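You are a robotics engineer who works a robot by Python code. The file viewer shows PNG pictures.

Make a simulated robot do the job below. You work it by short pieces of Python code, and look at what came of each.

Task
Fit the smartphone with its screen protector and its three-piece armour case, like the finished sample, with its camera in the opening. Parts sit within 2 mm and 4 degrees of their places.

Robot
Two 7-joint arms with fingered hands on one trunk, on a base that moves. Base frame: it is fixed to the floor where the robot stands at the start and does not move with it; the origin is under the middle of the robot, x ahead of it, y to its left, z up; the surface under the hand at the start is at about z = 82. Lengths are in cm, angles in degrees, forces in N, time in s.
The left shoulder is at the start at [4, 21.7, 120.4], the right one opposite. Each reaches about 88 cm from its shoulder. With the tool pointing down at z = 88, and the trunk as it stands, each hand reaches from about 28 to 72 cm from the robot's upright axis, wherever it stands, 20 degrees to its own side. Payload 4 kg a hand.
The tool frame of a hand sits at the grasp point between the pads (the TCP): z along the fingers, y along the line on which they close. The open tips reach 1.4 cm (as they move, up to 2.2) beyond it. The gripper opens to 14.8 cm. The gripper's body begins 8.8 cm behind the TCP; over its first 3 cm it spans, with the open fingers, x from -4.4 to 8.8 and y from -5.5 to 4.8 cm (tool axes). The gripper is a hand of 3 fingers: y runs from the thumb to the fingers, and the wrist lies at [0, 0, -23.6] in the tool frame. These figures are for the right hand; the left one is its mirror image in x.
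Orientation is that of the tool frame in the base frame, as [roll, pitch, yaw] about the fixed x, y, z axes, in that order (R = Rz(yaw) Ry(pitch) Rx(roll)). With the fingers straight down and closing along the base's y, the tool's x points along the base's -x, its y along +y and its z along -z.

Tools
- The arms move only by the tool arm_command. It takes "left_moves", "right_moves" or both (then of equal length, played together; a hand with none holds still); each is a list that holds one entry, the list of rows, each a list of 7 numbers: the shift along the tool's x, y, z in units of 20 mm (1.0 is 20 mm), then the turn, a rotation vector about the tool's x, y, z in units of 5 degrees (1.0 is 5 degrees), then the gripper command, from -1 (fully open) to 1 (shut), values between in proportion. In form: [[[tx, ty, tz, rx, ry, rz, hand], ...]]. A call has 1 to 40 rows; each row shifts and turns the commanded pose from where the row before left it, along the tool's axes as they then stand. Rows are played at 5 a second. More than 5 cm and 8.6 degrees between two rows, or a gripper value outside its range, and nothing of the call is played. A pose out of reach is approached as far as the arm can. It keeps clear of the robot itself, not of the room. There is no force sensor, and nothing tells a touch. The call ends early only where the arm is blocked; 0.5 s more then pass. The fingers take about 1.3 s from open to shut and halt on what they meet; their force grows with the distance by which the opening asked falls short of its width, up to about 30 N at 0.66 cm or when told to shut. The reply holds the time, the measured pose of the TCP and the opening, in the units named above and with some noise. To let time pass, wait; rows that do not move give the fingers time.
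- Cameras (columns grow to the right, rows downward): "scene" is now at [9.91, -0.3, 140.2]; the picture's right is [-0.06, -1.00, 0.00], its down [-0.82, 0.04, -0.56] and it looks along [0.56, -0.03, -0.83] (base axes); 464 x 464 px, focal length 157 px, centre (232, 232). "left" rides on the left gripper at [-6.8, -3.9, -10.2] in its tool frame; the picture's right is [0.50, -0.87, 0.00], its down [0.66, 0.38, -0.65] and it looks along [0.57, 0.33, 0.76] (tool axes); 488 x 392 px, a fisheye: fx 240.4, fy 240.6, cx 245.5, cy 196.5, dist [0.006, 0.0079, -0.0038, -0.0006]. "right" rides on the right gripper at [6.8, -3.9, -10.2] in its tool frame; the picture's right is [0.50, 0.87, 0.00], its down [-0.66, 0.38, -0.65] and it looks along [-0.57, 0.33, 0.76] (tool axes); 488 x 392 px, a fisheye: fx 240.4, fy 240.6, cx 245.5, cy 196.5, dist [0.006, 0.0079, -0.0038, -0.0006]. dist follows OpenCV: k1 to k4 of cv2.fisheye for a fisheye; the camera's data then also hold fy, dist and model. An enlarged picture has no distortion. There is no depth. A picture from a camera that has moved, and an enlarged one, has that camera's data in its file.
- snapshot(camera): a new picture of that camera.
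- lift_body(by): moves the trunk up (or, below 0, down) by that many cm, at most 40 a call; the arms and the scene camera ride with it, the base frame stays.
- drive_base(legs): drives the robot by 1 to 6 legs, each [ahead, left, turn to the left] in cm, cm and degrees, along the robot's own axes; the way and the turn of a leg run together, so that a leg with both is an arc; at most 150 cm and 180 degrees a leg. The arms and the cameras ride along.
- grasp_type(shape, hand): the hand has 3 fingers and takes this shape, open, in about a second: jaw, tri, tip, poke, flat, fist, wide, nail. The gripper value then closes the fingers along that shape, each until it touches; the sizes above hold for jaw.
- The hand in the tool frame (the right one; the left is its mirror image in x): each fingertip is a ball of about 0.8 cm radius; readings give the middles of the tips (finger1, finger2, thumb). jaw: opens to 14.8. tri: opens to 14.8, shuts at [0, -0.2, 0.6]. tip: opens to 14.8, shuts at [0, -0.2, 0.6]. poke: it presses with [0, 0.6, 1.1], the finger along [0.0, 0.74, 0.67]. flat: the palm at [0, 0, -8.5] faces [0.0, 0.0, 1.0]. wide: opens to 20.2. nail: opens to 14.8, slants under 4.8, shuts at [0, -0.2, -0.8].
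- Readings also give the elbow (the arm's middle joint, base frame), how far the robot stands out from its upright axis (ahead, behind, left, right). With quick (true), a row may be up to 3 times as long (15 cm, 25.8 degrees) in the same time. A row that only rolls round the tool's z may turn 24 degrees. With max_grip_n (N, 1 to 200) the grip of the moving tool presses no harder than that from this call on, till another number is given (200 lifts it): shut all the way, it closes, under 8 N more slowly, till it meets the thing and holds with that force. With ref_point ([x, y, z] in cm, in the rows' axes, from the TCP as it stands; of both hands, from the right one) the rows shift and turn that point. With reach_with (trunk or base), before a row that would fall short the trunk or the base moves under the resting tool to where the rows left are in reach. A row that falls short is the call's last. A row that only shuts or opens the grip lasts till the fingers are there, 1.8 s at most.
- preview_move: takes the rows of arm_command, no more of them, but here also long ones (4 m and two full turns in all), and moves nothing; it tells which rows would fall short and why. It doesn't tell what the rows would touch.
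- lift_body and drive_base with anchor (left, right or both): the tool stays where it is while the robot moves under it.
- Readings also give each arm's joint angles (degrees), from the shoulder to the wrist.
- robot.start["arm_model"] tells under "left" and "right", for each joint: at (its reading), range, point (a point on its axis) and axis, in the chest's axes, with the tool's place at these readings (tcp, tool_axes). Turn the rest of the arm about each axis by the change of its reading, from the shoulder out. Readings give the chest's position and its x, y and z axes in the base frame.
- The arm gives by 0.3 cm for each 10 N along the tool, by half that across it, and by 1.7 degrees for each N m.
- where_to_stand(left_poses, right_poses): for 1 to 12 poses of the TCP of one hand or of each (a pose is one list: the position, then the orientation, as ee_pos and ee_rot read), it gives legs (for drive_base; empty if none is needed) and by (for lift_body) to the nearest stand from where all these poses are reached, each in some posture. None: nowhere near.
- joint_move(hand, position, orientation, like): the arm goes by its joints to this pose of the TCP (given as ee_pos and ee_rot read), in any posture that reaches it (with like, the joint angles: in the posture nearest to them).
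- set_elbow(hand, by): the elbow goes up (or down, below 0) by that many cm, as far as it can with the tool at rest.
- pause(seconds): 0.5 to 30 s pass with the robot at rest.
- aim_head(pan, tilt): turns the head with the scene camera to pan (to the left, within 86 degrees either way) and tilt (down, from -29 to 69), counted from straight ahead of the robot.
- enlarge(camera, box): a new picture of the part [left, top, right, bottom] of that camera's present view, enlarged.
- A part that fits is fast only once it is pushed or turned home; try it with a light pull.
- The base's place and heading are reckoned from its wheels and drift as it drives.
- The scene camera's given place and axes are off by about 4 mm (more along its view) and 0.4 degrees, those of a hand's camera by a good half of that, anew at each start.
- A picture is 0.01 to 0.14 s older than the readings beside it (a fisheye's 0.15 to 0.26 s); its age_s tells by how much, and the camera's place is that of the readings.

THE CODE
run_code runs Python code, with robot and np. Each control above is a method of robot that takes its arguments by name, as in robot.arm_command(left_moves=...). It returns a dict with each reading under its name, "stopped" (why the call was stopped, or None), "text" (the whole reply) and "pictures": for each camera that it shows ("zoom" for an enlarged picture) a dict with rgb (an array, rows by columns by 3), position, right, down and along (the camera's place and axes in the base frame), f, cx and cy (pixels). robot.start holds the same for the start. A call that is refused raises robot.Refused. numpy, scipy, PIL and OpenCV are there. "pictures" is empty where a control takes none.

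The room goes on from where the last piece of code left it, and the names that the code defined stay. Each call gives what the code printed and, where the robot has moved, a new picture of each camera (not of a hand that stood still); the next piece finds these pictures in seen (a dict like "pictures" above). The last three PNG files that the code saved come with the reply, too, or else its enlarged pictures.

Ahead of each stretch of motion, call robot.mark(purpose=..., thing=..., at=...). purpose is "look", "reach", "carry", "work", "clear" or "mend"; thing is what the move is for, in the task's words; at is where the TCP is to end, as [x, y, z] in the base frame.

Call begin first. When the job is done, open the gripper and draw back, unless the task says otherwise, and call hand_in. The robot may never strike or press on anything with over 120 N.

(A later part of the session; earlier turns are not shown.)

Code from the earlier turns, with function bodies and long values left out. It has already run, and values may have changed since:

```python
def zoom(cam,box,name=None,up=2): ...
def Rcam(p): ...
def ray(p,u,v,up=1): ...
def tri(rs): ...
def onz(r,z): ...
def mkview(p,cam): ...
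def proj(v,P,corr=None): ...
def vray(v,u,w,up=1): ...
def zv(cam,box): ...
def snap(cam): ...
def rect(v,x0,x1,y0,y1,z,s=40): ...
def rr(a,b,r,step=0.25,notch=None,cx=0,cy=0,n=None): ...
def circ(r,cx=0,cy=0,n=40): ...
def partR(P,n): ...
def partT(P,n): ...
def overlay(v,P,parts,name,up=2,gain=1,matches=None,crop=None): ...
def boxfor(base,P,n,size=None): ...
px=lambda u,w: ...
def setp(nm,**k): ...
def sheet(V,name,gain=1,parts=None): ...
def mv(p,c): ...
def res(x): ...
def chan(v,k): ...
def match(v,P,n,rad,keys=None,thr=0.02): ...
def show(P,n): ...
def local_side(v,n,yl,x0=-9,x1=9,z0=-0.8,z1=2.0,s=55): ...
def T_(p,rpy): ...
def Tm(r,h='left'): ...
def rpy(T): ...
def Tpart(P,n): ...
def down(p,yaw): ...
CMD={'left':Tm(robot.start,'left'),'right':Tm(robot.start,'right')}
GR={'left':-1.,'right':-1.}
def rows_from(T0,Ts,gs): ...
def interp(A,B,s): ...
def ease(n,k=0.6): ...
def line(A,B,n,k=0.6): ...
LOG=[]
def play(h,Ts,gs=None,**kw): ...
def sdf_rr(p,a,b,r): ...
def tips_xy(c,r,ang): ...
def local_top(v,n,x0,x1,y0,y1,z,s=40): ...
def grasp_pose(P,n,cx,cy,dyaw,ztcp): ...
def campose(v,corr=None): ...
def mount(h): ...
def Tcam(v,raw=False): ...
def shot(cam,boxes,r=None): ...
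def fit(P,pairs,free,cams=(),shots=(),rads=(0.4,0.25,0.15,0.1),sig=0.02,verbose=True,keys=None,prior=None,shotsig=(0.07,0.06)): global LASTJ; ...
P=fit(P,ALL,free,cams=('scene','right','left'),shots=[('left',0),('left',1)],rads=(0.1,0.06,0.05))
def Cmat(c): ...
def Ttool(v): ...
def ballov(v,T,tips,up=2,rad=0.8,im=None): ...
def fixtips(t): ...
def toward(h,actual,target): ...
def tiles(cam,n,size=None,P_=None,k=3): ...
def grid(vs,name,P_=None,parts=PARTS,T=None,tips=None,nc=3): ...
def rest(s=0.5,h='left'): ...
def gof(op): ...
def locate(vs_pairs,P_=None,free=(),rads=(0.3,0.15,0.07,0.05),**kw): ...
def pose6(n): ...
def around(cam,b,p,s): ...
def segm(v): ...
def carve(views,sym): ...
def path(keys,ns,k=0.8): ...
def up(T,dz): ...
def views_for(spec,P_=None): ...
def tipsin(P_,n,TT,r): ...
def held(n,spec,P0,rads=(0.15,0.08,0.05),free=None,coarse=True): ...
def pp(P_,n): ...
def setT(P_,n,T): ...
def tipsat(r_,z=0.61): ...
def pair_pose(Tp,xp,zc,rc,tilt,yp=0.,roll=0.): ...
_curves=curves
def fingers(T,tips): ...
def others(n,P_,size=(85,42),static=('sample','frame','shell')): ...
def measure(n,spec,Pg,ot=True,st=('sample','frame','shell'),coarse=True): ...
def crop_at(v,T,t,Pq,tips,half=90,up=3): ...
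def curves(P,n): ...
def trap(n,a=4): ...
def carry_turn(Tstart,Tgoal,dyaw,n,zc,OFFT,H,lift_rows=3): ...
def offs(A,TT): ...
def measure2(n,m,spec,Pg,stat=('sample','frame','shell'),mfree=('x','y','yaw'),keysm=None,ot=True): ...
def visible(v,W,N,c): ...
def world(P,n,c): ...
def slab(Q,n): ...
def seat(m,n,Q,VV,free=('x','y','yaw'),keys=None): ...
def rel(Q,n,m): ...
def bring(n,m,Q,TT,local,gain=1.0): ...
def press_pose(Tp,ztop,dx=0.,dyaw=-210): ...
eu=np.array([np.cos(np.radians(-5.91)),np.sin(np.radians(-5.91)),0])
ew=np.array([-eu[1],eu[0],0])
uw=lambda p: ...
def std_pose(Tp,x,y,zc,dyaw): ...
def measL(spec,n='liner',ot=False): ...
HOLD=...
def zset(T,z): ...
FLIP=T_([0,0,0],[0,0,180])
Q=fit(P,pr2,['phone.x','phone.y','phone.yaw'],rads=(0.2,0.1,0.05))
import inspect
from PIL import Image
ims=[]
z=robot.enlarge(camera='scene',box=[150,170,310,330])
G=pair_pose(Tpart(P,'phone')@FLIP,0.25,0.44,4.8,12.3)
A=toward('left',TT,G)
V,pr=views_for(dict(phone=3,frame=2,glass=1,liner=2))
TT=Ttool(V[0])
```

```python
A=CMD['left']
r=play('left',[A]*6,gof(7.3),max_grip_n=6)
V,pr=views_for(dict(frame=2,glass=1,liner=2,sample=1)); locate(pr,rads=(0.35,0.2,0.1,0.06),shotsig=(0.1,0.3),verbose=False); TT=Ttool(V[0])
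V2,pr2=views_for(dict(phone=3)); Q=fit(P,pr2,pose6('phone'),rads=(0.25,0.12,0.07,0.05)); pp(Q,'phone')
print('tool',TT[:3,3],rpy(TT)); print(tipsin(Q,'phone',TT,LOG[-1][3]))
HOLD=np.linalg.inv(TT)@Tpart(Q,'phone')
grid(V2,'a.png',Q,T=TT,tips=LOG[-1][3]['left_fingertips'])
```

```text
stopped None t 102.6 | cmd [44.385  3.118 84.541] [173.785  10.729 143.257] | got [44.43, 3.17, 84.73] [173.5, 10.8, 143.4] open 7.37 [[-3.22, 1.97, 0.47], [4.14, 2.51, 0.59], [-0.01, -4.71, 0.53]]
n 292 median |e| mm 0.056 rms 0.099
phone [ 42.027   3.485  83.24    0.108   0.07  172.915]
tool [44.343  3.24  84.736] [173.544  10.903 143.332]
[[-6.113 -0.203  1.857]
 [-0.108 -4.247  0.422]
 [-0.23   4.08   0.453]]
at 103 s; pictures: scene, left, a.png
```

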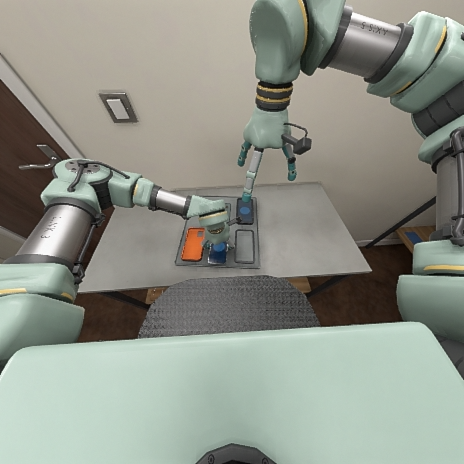

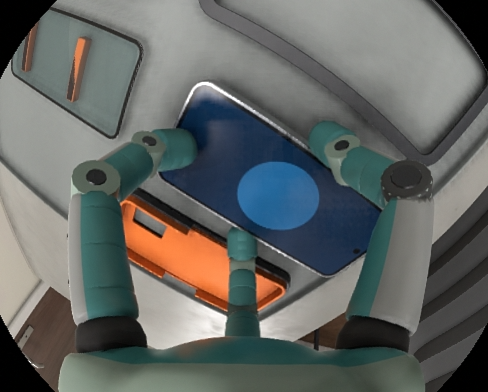

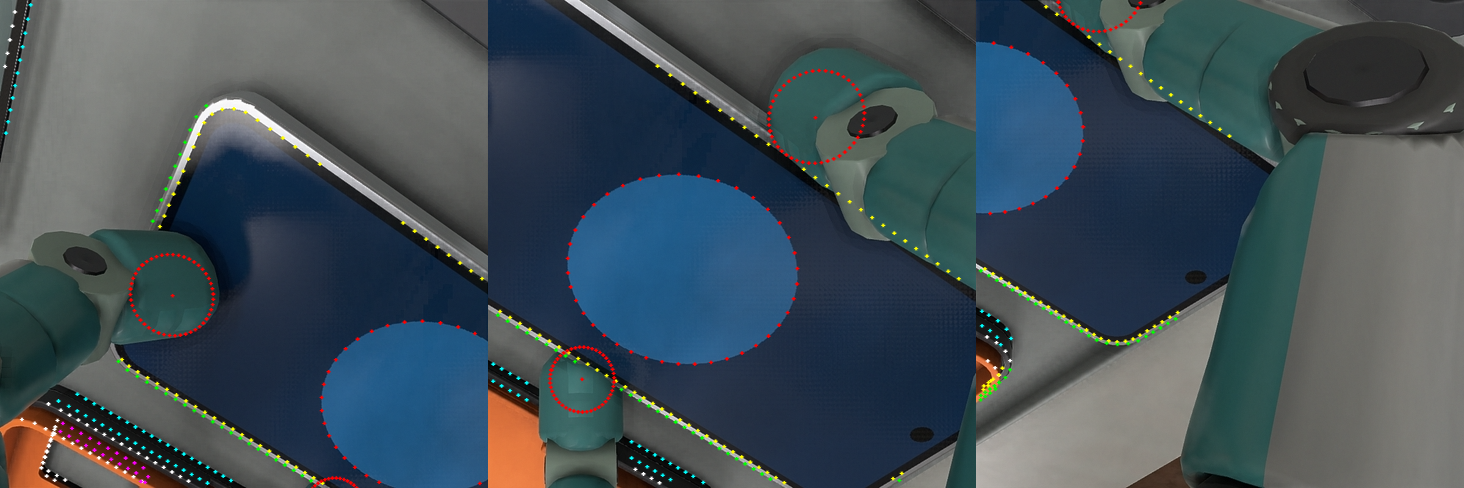

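```python
Tl=Tpart(P,'liner'); Tg=Tl@T_([-.25,-.25,2.0],[-4,0.5,0]); Ts0=Tpart(Q,'phone')
dy=(rpy(Tg)[2]-rpy(Ts0)[2])%360
Ts=carry_turn(Ts0,Tg,dy,22,85.4,offs(CMD['left'],TT),HOLD); Ts+=[Ts[-1]]
print(dy,Ts[-1][:3,3],rpy(Ts[-1]))
pv=robot.preview_move(left_moves=[rows_from(CMD['left'],Ts,[GR['left']]*len(Ts))]); print(pv['text'][:600])
```

```text
181.7219132331844 [42.245 13.806 86.149] [169.473   9.406 -35.754]
every row is in reach
left fingertips at the last pose, as now bent (base frame): [[38.4, 14.1, 86.6], [43.9, 9.4, 85.4], [44.6, 17.6, 84.8]]
at 103 s; pictures: scene
```

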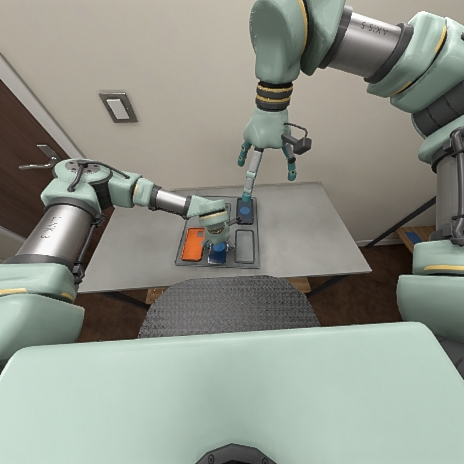

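```python
robot.mark(purpose='carry',thing='smartphone',at=[float(x) for x in (Tl@T_([0,0,.2],[0,0,0])@np.linalg.inv(HOLD))[:3,3]])
r=play('left',Ts,quick=True)
V,pr=views_for(dict(frame=2,glass=2,sample=1)); locate(pr,rads=(0.35,0.2,0.1,0.06),shotsig=(0.1,0.3),verbose=True); TT=Ttool(V[0])
Q=setT(P,'phone',TT@HOLD); V2,pr2=views_for({'phone':3},P_=Q)
grid(V+V2,'a.png',Q,T=TT,tips=LOG[-1][3]['left_fingertips'])
```

```text
stopped None t 107.8 | cmd [42.245 13.806 86.149] [169.473   9.406 -35.754] | got [42.17, 13.85, 86.23] [169.7, 9.1, -35.6] open 7.44 [[-3.26, 1.86, 0.46], [4.23, 2.49, 0.57], [-0.01, -4.71, 0.53]]
n 617 median |e| mm 0.084 rms 0.149
at 108 s; pictures: scene, left, a.png
```

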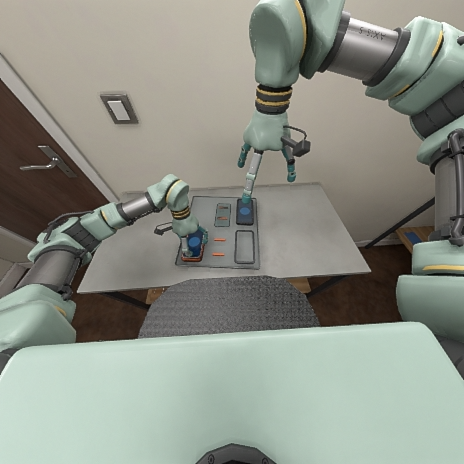

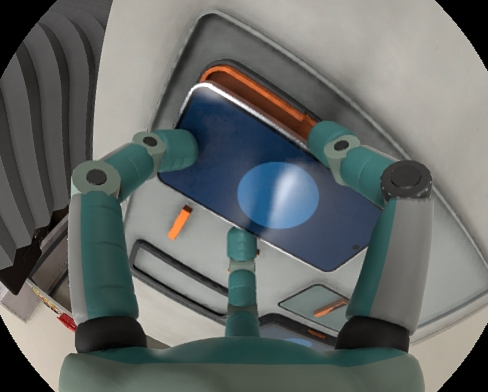

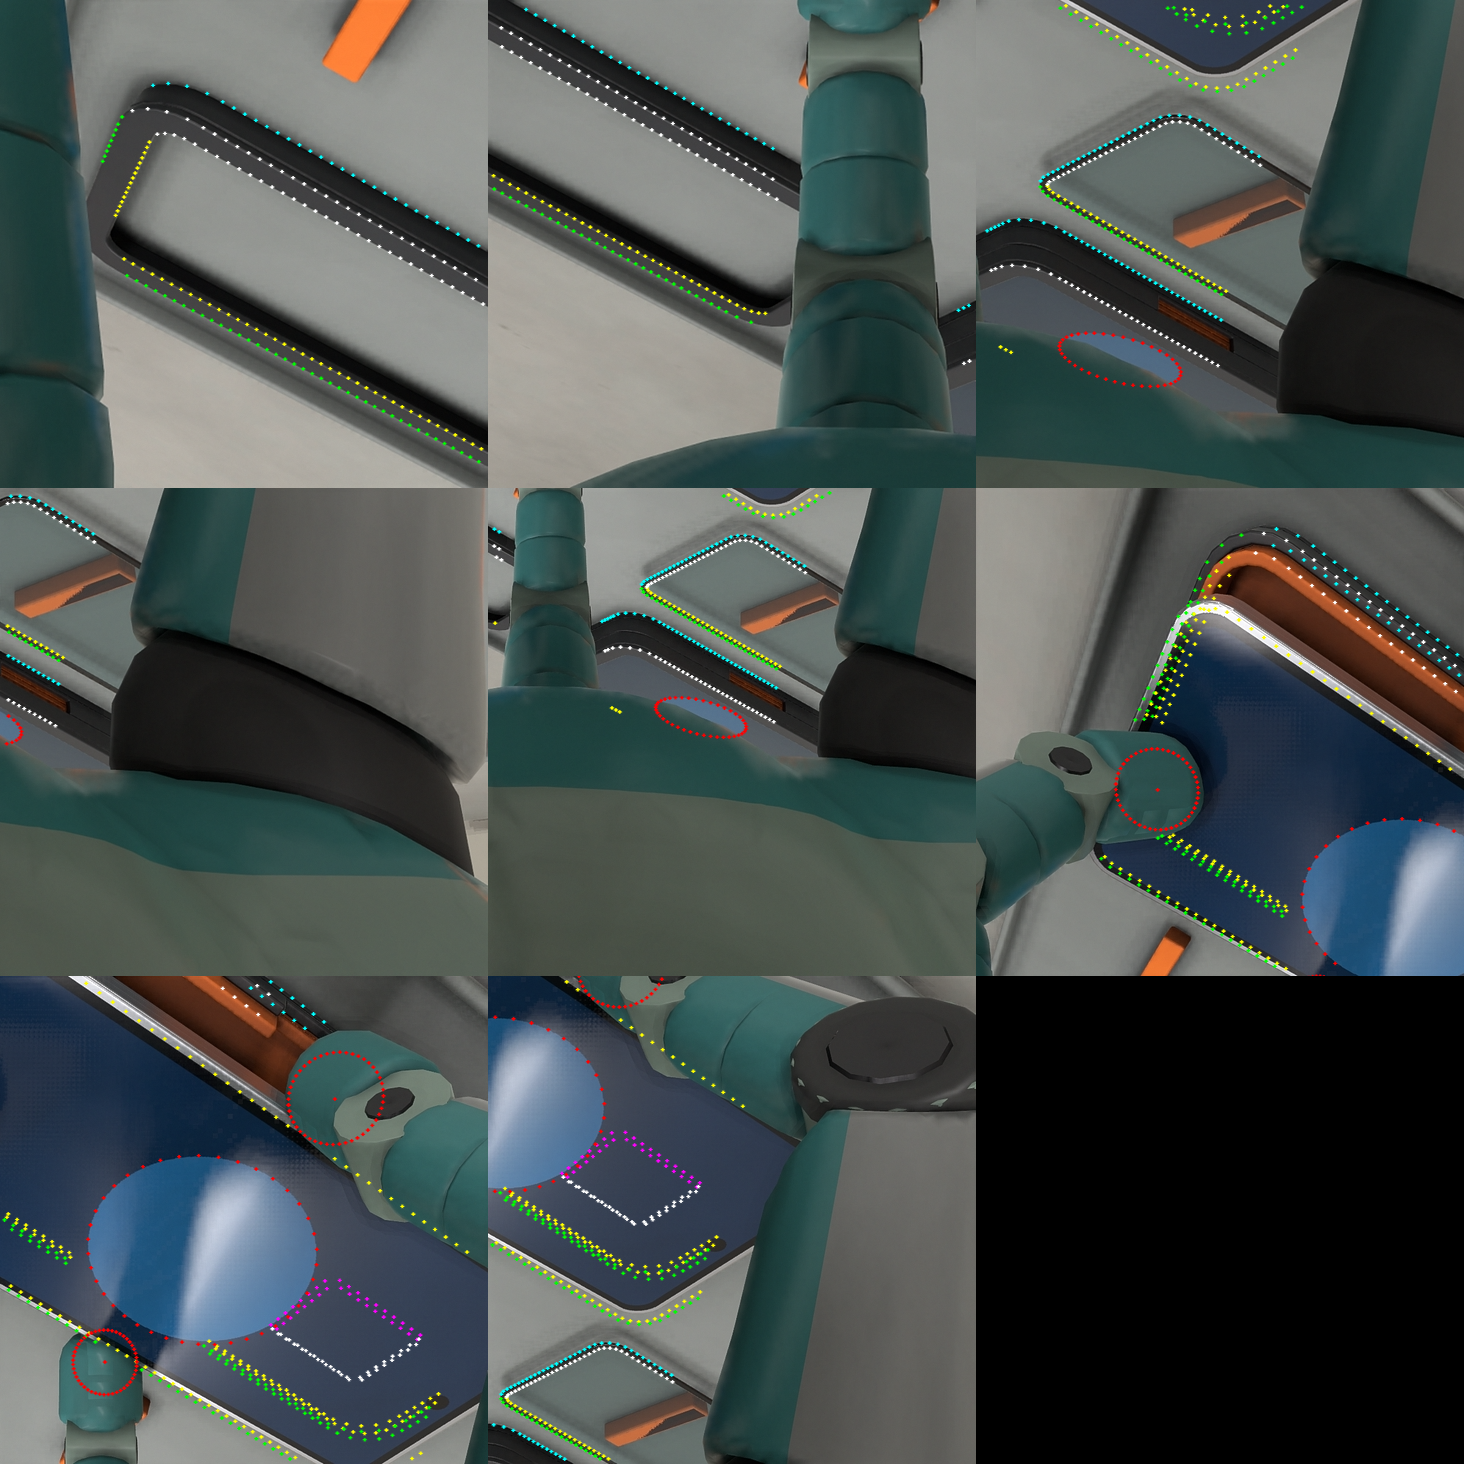

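```python
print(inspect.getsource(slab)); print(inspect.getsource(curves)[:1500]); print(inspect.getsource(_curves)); 
Q=fit(Q,pr2,pose6('phone'),rads=(0.4,0.25),verbose=False); Q=fit(Q,pr2,pose6('phone'),rads=(0.12,0.07,0.05)); pp(Q,'phone'); rel(Q,'phone','liner')
V3,pr3=views_for(dict(liner=3),P_=Q)
for v in V3: v['slabs']={'liner':[slab(Q,'phone')]}
locate(pr+pr3,Q,rads=(0.12,0.06),shotsig=(0.1,0.3),keys={'liner':('to','tof')}); TT=Ttool(V[0])
ot=others('phone',Q,static=('sample','frame','glass'))
Q=fit(Q,pr2+ot,pose6('phone'),rads=(0.2,0.12,0.07,0.05)); pp(Q,'phone'); rel(Q,'phone','liner')
print('tool',TT[:3,3],rpy(TT)); print(tipsin(Q,'phone',TT,LOG[-1][3]))
grid(V2+[o[0] for o in ot],'a.png',Q,parts=('liner','phone'),T=TT,tips=LOG[-1][3]['left_fingertips'])
```

```text
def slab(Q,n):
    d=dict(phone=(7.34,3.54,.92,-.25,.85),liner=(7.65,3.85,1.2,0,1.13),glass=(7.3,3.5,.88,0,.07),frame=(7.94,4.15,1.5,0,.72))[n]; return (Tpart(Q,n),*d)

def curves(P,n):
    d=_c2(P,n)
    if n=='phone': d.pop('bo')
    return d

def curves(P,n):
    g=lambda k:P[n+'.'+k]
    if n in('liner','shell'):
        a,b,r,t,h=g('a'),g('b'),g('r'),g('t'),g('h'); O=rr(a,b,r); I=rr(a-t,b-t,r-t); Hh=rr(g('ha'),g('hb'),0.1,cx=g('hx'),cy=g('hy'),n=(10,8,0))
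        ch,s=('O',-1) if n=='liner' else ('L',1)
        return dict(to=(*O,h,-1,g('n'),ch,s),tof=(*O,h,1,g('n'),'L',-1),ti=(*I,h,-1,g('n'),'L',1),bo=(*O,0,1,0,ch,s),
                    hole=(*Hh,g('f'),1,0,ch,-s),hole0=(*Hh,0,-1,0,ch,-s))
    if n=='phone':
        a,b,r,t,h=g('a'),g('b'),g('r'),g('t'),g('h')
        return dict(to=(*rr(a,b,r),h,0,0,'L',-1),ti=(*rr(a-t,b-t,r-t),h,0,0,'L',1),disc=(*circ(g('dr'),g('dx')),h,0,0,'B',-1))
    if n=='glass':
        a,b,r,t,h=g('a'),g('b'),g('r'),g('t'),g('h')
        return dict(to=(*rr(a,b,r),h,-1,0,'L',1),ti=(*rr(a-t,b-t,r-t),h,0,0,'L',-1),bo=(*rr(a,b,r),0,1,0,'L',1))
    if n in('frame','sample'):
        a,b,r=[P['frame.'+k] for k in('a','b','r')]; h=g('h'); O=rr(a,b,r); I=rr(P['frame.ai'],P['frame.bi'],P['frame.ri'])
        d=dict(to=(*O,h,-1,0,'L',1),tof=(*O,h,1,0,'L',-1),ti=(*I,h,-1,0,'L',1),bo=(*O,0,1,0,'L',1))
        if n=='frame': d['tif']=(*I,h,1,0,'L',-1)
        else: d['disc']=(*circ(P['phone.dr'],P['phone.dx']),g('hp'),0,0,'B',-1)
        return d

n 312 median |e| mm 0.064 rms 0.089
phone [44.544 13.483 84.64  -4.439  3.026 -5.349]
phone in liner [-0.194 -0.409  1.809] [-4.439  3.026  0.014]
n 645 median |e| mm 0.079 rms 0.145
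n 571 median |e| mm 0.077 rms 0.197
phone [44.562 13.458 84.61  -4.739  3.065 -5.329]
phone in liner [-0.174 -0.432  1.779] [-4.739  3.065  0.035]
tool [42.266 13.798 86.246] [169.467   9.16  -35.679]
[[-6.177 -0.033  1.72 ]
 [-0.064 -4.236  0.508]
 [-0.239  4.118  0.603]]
at 108 s; pictures: a.png
```

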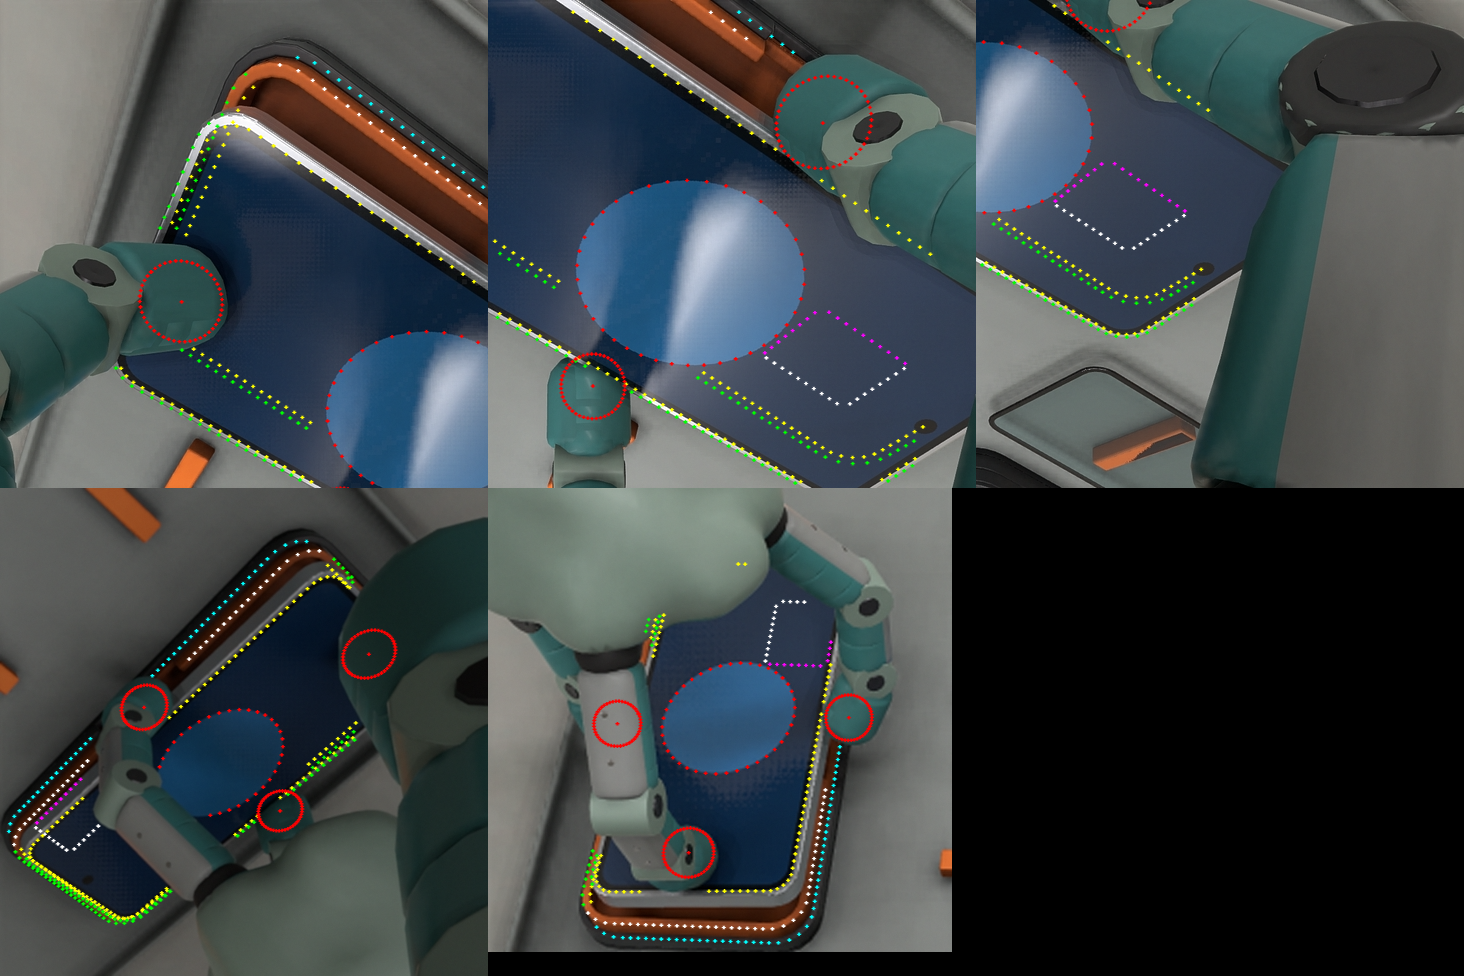

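```python
HOLD=np.linalg.inv(TT)@Tpart(Q,'phone'); f=offs(CMD['left'],TT); Hi=np.linalg.inv(HOLD)
K=[([-.15,-.38,1.50],[-4.6,3.05,0]),([.22,-.35,1.46],[-4.6,2.8,0]),([.22,-.28,1.06],[-4.6,0.2,0]),([.18,.22,1.04],[-4.4,0,0]),([.15,.22,.76],[0,0,0]),([.06,.08,.2],[0,0,0])]
Ts=[];A=CMD['left']
for p_,e_ in K:
    Bk=f(Tl@T_(p_,e_)@Hi); Ts+=[interp(A,Bk,.55),Bk]; A=Bk
Ts+=[A]
r=play('left',Ts)
V,pr=views_for(dict(frame=2,glass=2)); locate(pr,rads=(0.35,0.2,0.1,0.06),shotsig=(0.1,0.3),verbose=True); TT=Ttool(V[0])
Q=setT(P,'phone',TT@HOLD); pp(Q,'phone'); V2,pr2=views_for({'phone':3},P_=Q)
ot=others('phone',Q,static=('sample','frame','glass'))
Q=fit(Q,pr2+ot,pose6('phone'),rads=(0.3,0.2,0.12,0.07,0.05)); pp(Q,'phone'); rel(Q,'phone','liner')
print('tool',TT[:3,3],rpy(TT)); print(tipsin(Q,'phone',TT,LOG[-1][3]))
grid(V2+[o[0] for o in ot],'a.png',Q,parts=())
```

```text
stopped None t 111.1 | cmd [42.43  14.178 84.448] [175.181   9.119 -35.02 ] | got [42.31, 14.23, 84.74] [174.8, 8.6, -34.9] open 7.35 [[-3.14, 1.86, 0.45], [4.09, 2.54, 0.58], [-0.01, -4.71, 0.53]]
n 505 median |e| mm 0.083 rms 0.115
phone [44.727 13.92  83.31  -0.478 -0.005 -5.192]
n 542 median |e| mm 0.085 rms 0.181
phone [44.836 13.93  83.187 -1.25   0.515 -5.089]
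phone in liner [0.055 0.063 0.356] [-1.25   0.515  0.274]
tool [42.336 14.15  84.825] [174.754   8.632 -34.838]
[[-6.196 -0.124  1.776]
 [-0.331 -4.239  0.587]
 [-0.346  4.088  0.777]]
at 111 s; pictures: scene, left, a.png
```

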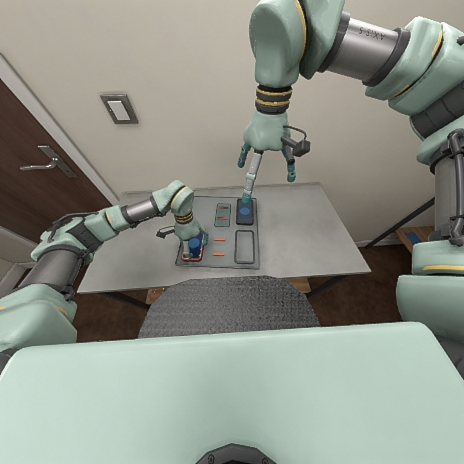

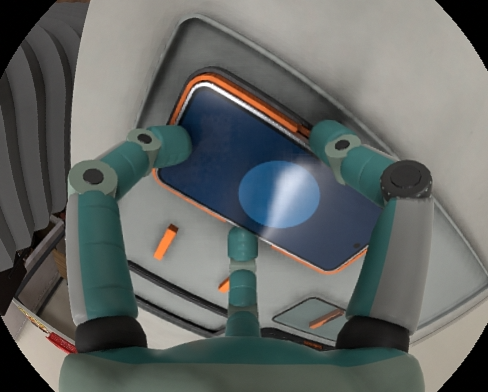

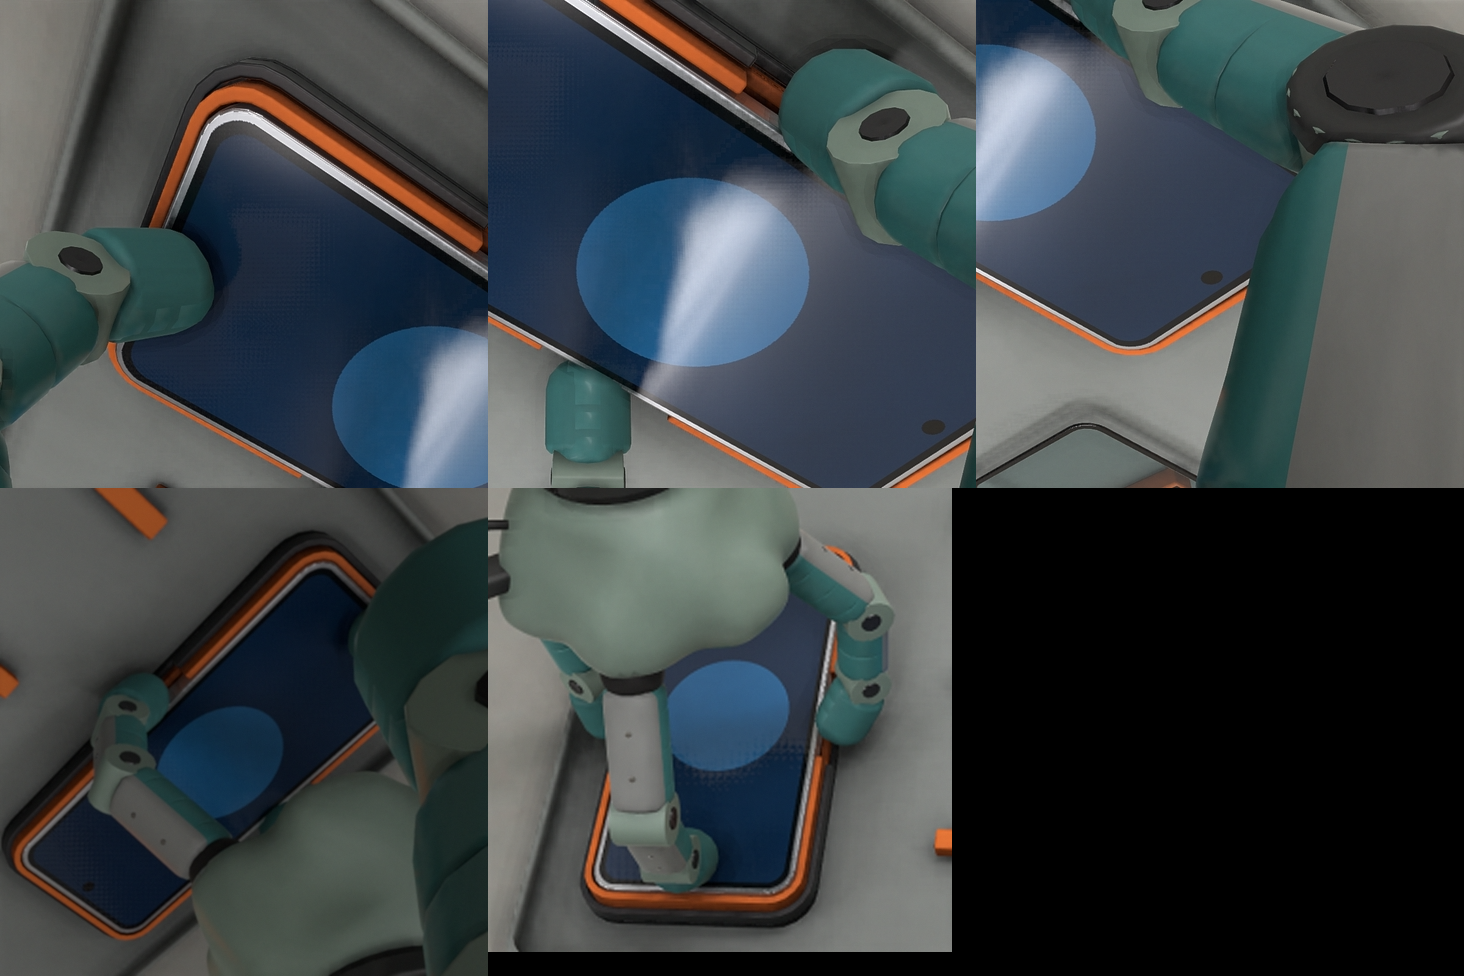

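```python
f=offs(CMD['left'],TT)
PP=press_pose(Tl,1.05,0.,-30); 
robot.mark(purpose='work',thing='smartphone',at=[float(x) for x in PP[:3,3]])
def cm(T,dz=-0.22):
    T=T.copy(); T[:3,3]+=[0.08,0.0,dz]; return T
A=CMD['left']; Hh=cm(up(PP,0.75)); Pd=cm(up(PP,-1.0))
Ts=[A,up(A,.7),up(interp(A,zset(Hh,A[2,3]),.12),1.55),zset(interp(A,Hh,.45),Hh[2,3]+.15),zset(interp(A,Hh,.8),Hh[2,3]+.05),Hh,up(Hh,-.35),up(Hh,-.9),up(Hh,-1.4),Pd,Pd,Pd]
gs=[gof(8.7)]*3+[gof(7.2),gof(5.6)]+[gof(4.4)]*7
r=play('left',Ts,gs,max_grip_n=10)
V,pr=views_for(dict(frame=2,glass=2)); locate(pr,rads=(0.35,0.2,0.1,0.06),shotsig=(0.1,0.3),verbose=True); TT=Ttool(V[0])
Q=setT(P,'phone',Tl@T_([0,0,.2],[0,0,0])); V2,pr2=views_for({'phone':3},P_=Q)
ot=others('phone',Q,static=('sample','frame','glass'))
Q=fit(Q,pr2+ot,pose6('phone'),rads=(0.2,0.12,0.07,0.05)); pp(Q,'phone'); rel(Q,'phone','liner')
print('tool',TT[:3,3],rpy(TT)); print(tipsin(Q,'phone',TT,LOG[-1][3]))
grid(V2+[o[0] for o in ot],'a.png',Q,parts=())
```

```text
stopped None t 114.9 | cmd [44.856 13.872 84.101] [180.      0.    -35.363] | got [44.78, 13.84, 85.05] [-179.9, -0.4, -35.3] open 4.43 [[-2.45, 1.28, 0.46], [2.46, 1.44, 0.53], [-0.03, -2.99, 0.5]]
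n 545 median |e| mm 0.072 rms 0.094
n 566 median |e| mm 0.082 rms 0.138
phone [44.873 13.964 82.974 -0.187  0.104 -5.496]
phone in liner [0.088 0.101 0.143] [-0.187  0.104 -0.132]
tool [44.892 13.709 85.11 ] [179.947  -0.307 -35.215]
[[-2.72  -0.156  1.659]
 [ 1.465 -2.729  1.614]
 [ 1.499  2.353  1.644]]
at 115 s; pictures: scene, left, a.png
```

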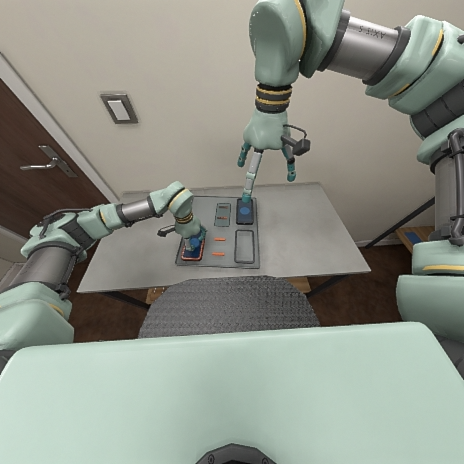

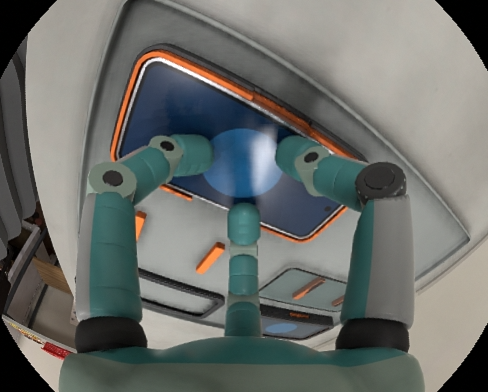

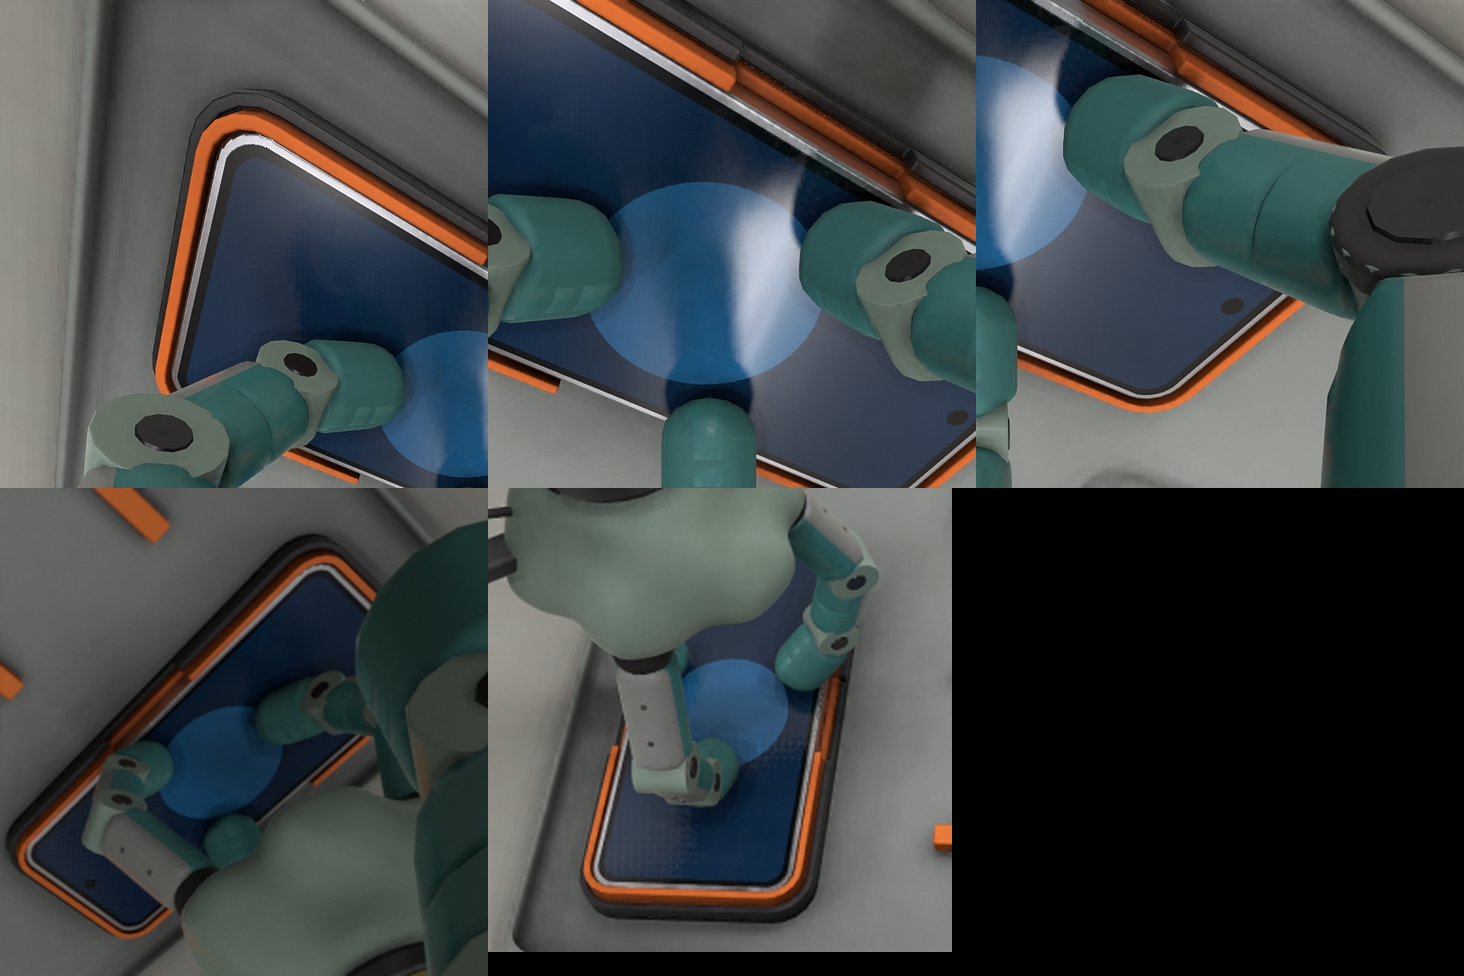

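```python
VV=V2+[o[0] for o in ot]
for v in VV: v['slabs']={'liner':[slab(Q,'phone')],'shell':[slab(Q,'phone'),slab(Q,'liner')]}
Q=fit(Q,[(v,'liner') for v in VV],['liner.x','liner.y','liner.yaw','liner.z'],rads=(0.15,0.08,0.05),keys={'liner':('to','tof','ti')}); pp(Q,'liner')
Q=fit(Q,[(v,'shell') for v in VV],['shell.x','shell.y','shell.yaw'],rads=(0.15,0.08,0.05),keys={'shell':('tof','bo')}); pp(Q,'shell')
rel(Q,'phone','liner'); rel(Q,'liner','shell')
P=dict(Q)
b=snap('right'); v=shot('right',[boxfor(b,P,'glass',size=None)])[0]
b=snap('scene'); v2=shot('scene',[boxfor(b,P,'glass',size=None)])[0]
grid([v,v2]+VV[:1],'a.png',P)
print(eu,ew)
```

```text
n 359 median |e| mm 0.099 rms 0.202
liner [44.878 13.953 82.814  0.     0.    -5.356]
n 269 median |e| mm 0.087 rms 0.187
shell [44.859 13.955 82.591  0.     0.    -5.004]
phone in liner [-0.006  0.01   0.16 ] [-0.187  0.104 -0.14 ]
liner in shell [0.019 0.    0.223] [ 0.     0.    -0.352]
[ 0.995 -0.103  0.   ] [0.103 0.995 0.   ]
at 115 s; pictures: a.png
```

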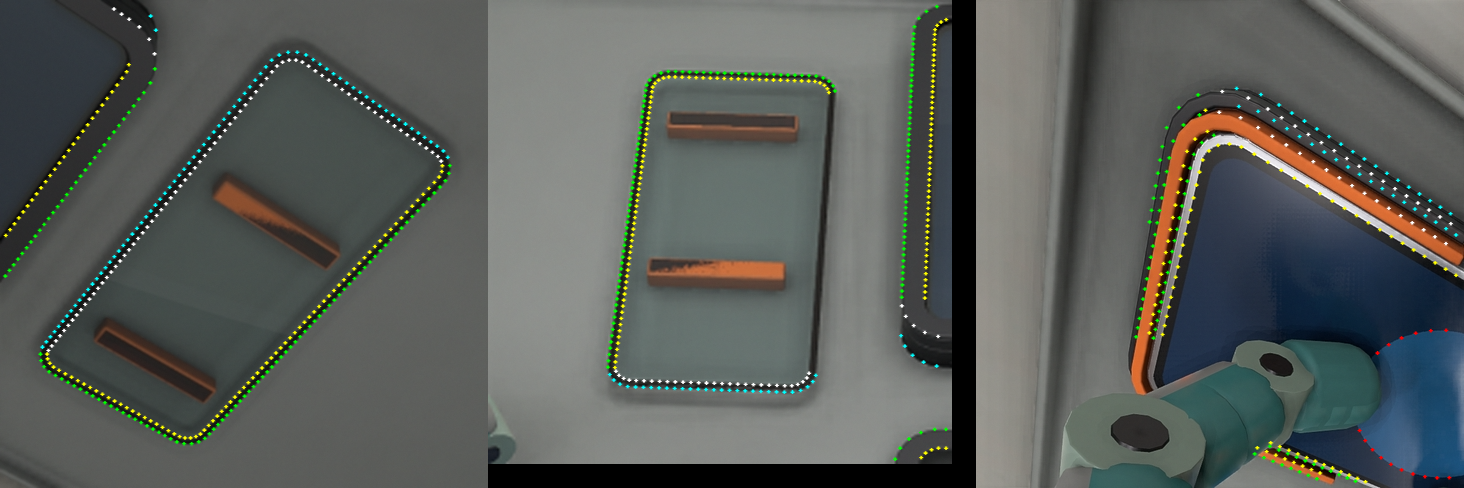

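```python
Tg=Tpart(P,'glass'); ZT=P['tray']
Gh=std_pose(Tg,-2.1,0,1.95-0.687,-30); G0=std_pose(Tg,-2.1,0,0.97-0.687,-30)
robot.mark(purpose='reach',thing='screen protector',at=[float(x) for x in G0[:3,3]])
A=CMD['left']; Hc=cm(Gh,-0.2)
keys=[A,zset(interp(A,Hc,.02),85.5),zset(interp(A,Hc,.25),86.1),zset(interp(A,Hc,.7),85.9),Hc]
Ts=path(keys,13)+[Hc,Hc]
gs=[gof(4.4)]*3+list(np.linspace(gof(5.2),gof(8.8),6))+[gof(8.8)]*6
r=play('left',Ts,gs)
V,pr=views_for(dict(glass=3,sample=2,frame=1)); locate(pr,rads=(0.35,0.2,0.1,0.06),shotsig=(0.1,0.3),verbose=True); TT=Ttool(V[0])
print('tool',TT[:3,3],rpy(TT),'want',Gh[:3,3],rpy(Gh)); print(tipsin(P,'glass',TT,LOG[-1][3]))
grid(V,'a.png',P,T=TT,tips=LOG[-1][3]['left_fingertips'])
```

```text
stopped None t 118.9 | cmd [58.215  1.694 84.951] [180.      0.    -35.709] | got [58.07, 1.86, 85.25] [-179.9, -0.1, -35.8] open 8.82 [[-4.53, 2.62, 0.66], [4.52, 2.58, 0.58], [-0.01, -5.22, 0.62]]
n 818 median |e| mm 0.063 rms 0.136
tool [58.313  1.72  85.245] [179.968  -0.124 -35.727] want [58.135  1.694 85.151] [180.      0.    -35.709]
[[-7.158  0.04   1.299]
 [ 0.698 -4.452  1.399]
 [ 0.678  4.568  1.345]]
at 119 s; pictures: scene, left, a.png
```

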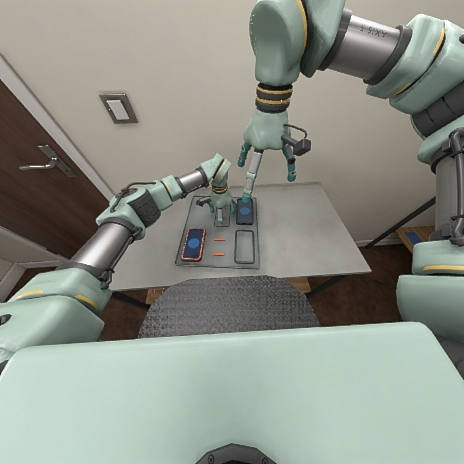

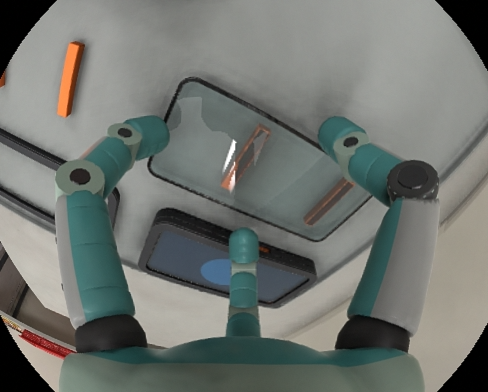

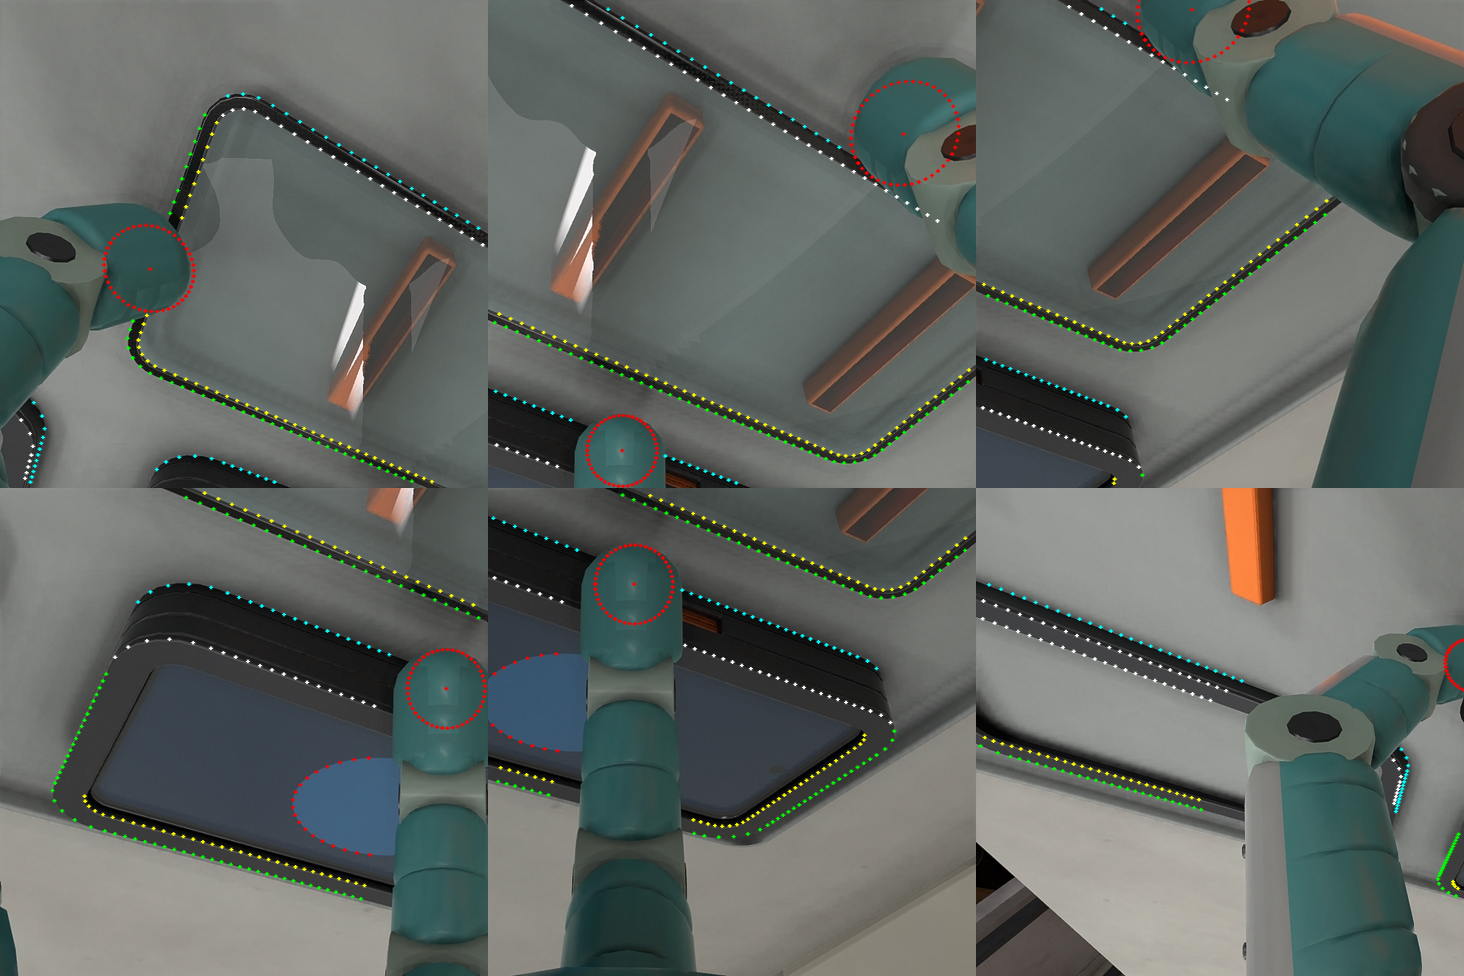

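```python
G0=std_pose(Tg,-2.12,0,1.0-0.687,-30)
A=toward('left',TT,G0)
r=play('left',line(CMD['left'],A,4)+[A,A])
def measG(Q0,spec=dict(sample=2,frame=1),ot=True,rads=(0.45,0.3,0.15,0.08,0.05),n='glass',st=('sample','frame','shell')):
    V,pr=views_for(spec,P_=Q0); locate(pr,Q0,rads=(0.35,0.2,0.1,0.06),shotsig=(0.1,0.3),verbose=True); TT=Ttool(V[0])
    V2,pr2=views_for({n:3},P_=Q0)
    if ot: pr2=pr2+others(n,Q0,static=st)
    Q=fit(Q0,pr2,pose6(n),rads=rads); pp(Q,n); print('tool',TT[:3,3],rpy(TT)); print(tipsin(Q,n,TT,LOG[-1][3]))
    print('tip heights',[round((TT@[*t,1])[2]-ZT,2) for t in LOG[-1][3]['left_fingertips']])
    return TT,Q,[p[0] for p in pr2]
def tipped(s,th): return Tg@T_([-2.07,0,0],[0,-th,0])@T_([2.07+s,0,0],[0,0,0])
TT,Q,VV=measG(setT(P,'glass',tipped(0,5)),st=('sample','frame'))
grid(VV,'a.png',Q,parts=('glass',),T=TT,tips=LOG[-1][3]['left_fingertips'])
```

```text
stopped None t 120.1 | cmd [58.016  1.672 83.907] [-179.968    0.124  -35.692] | got [57.92, 1.92, 84.09] [-179.9, -0.1, -35.8] open 8.82 [[-4.53, 2.62, 0.66], [4.52, 2.58, 0.58], [-0.01, -5.22, 0.62]]
n 398 median |e| mm 0.11 rms 0.146
n 587 median |e| mm 0.077 rms 0.213
glass [60.221  1.499 83.497 -0.232 -5.558 -5.606]
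tool [58.1    1.676 84.281] [-179.973    0.02   -35.849]
[[-7.314 -0.016  0.837]
 [ 0.495 -4.537  0.136]
 [ 0.506  4.483  0.136]]
tip heights [np.float64(1.03), np.float64(1.11), np.float64(1.07)]
at 120 s; pictures: scene, left, a.png
```

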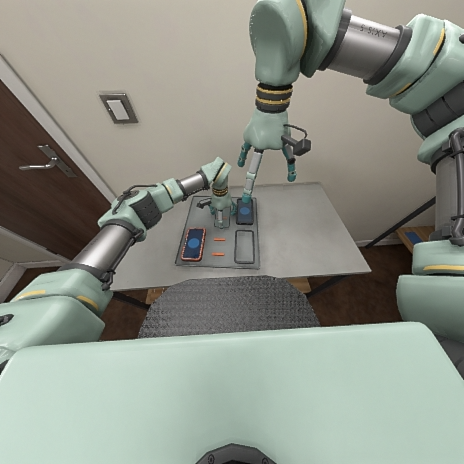

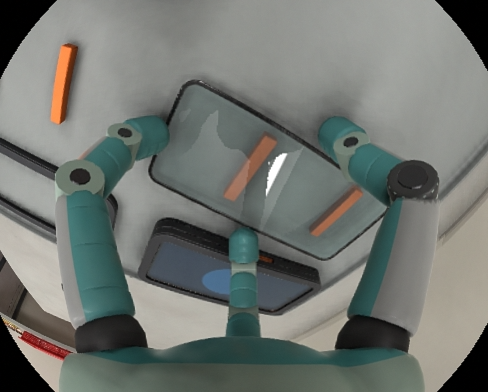

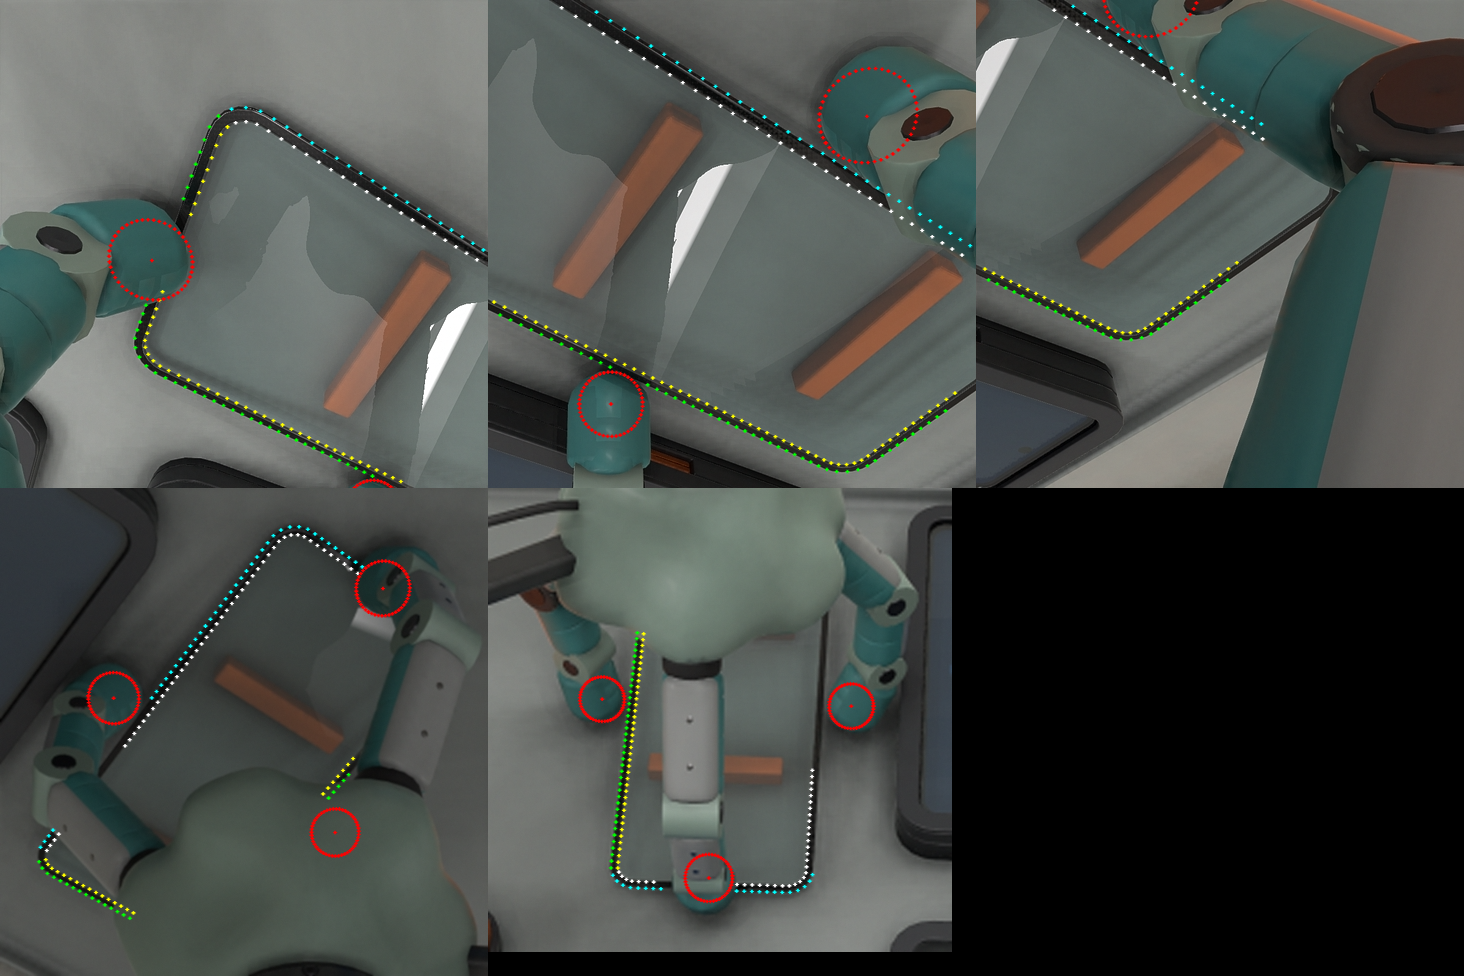

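```python
A=CMD['left']; ex=Tg[:3,0]
A1=up(A,-0.15); A2=A1.copy(); A2[:3,3]+=1.45*ex
r=play('left',[A1]+line(A1,A2,4)+[A2,A2])
TT,Q,VV=measG(setT(P,'glass',tipped(1.3,9.5)),st=('sample','frame'))
D=np.linalg.inv(Tg)@Tpart(Q,'glass'); print(D[:3,3],rpy(D))
grid(VV,'a.png',Q,parts=('glass',),T=TT,tips=LOG[-1][3]['left_fingertips'])
```

```text
stopped None t 122.1 | cmd [59.459  1.528 83.757] [-179.968    0.124  -35.692] | got [59.31, 1.74, 83.88] [180.0, 0.0, -35.8] open 8.79 [[-4.5, 2.51, 0.56], [4.52, 2.58, 0.58], [-0.01, -5.22, 0.62]]
n 440 median |e| mm 0.099 rms 0.163
n 655 median |e| mm 0.087 rms 0.188
glass [ 61.282   1.358  83.929  -0.215 -10.751  -6.056]
tool [59.499  1.611 84.019] [179.918   0.044 -35.765]
[[-6.916  0.109  0.843]
 [ 0.741 -4.416 -0.656]
 [ 0.665  4.604 -0.656]]
tip heights [np.float64(0.88), np.float64(0.85), np.float64(0.8)]
[ 1.065 -0.021  0.651] [ -0.215 -10.751  -0.347]
at 122 s; pictures: scene, left, a.png
```

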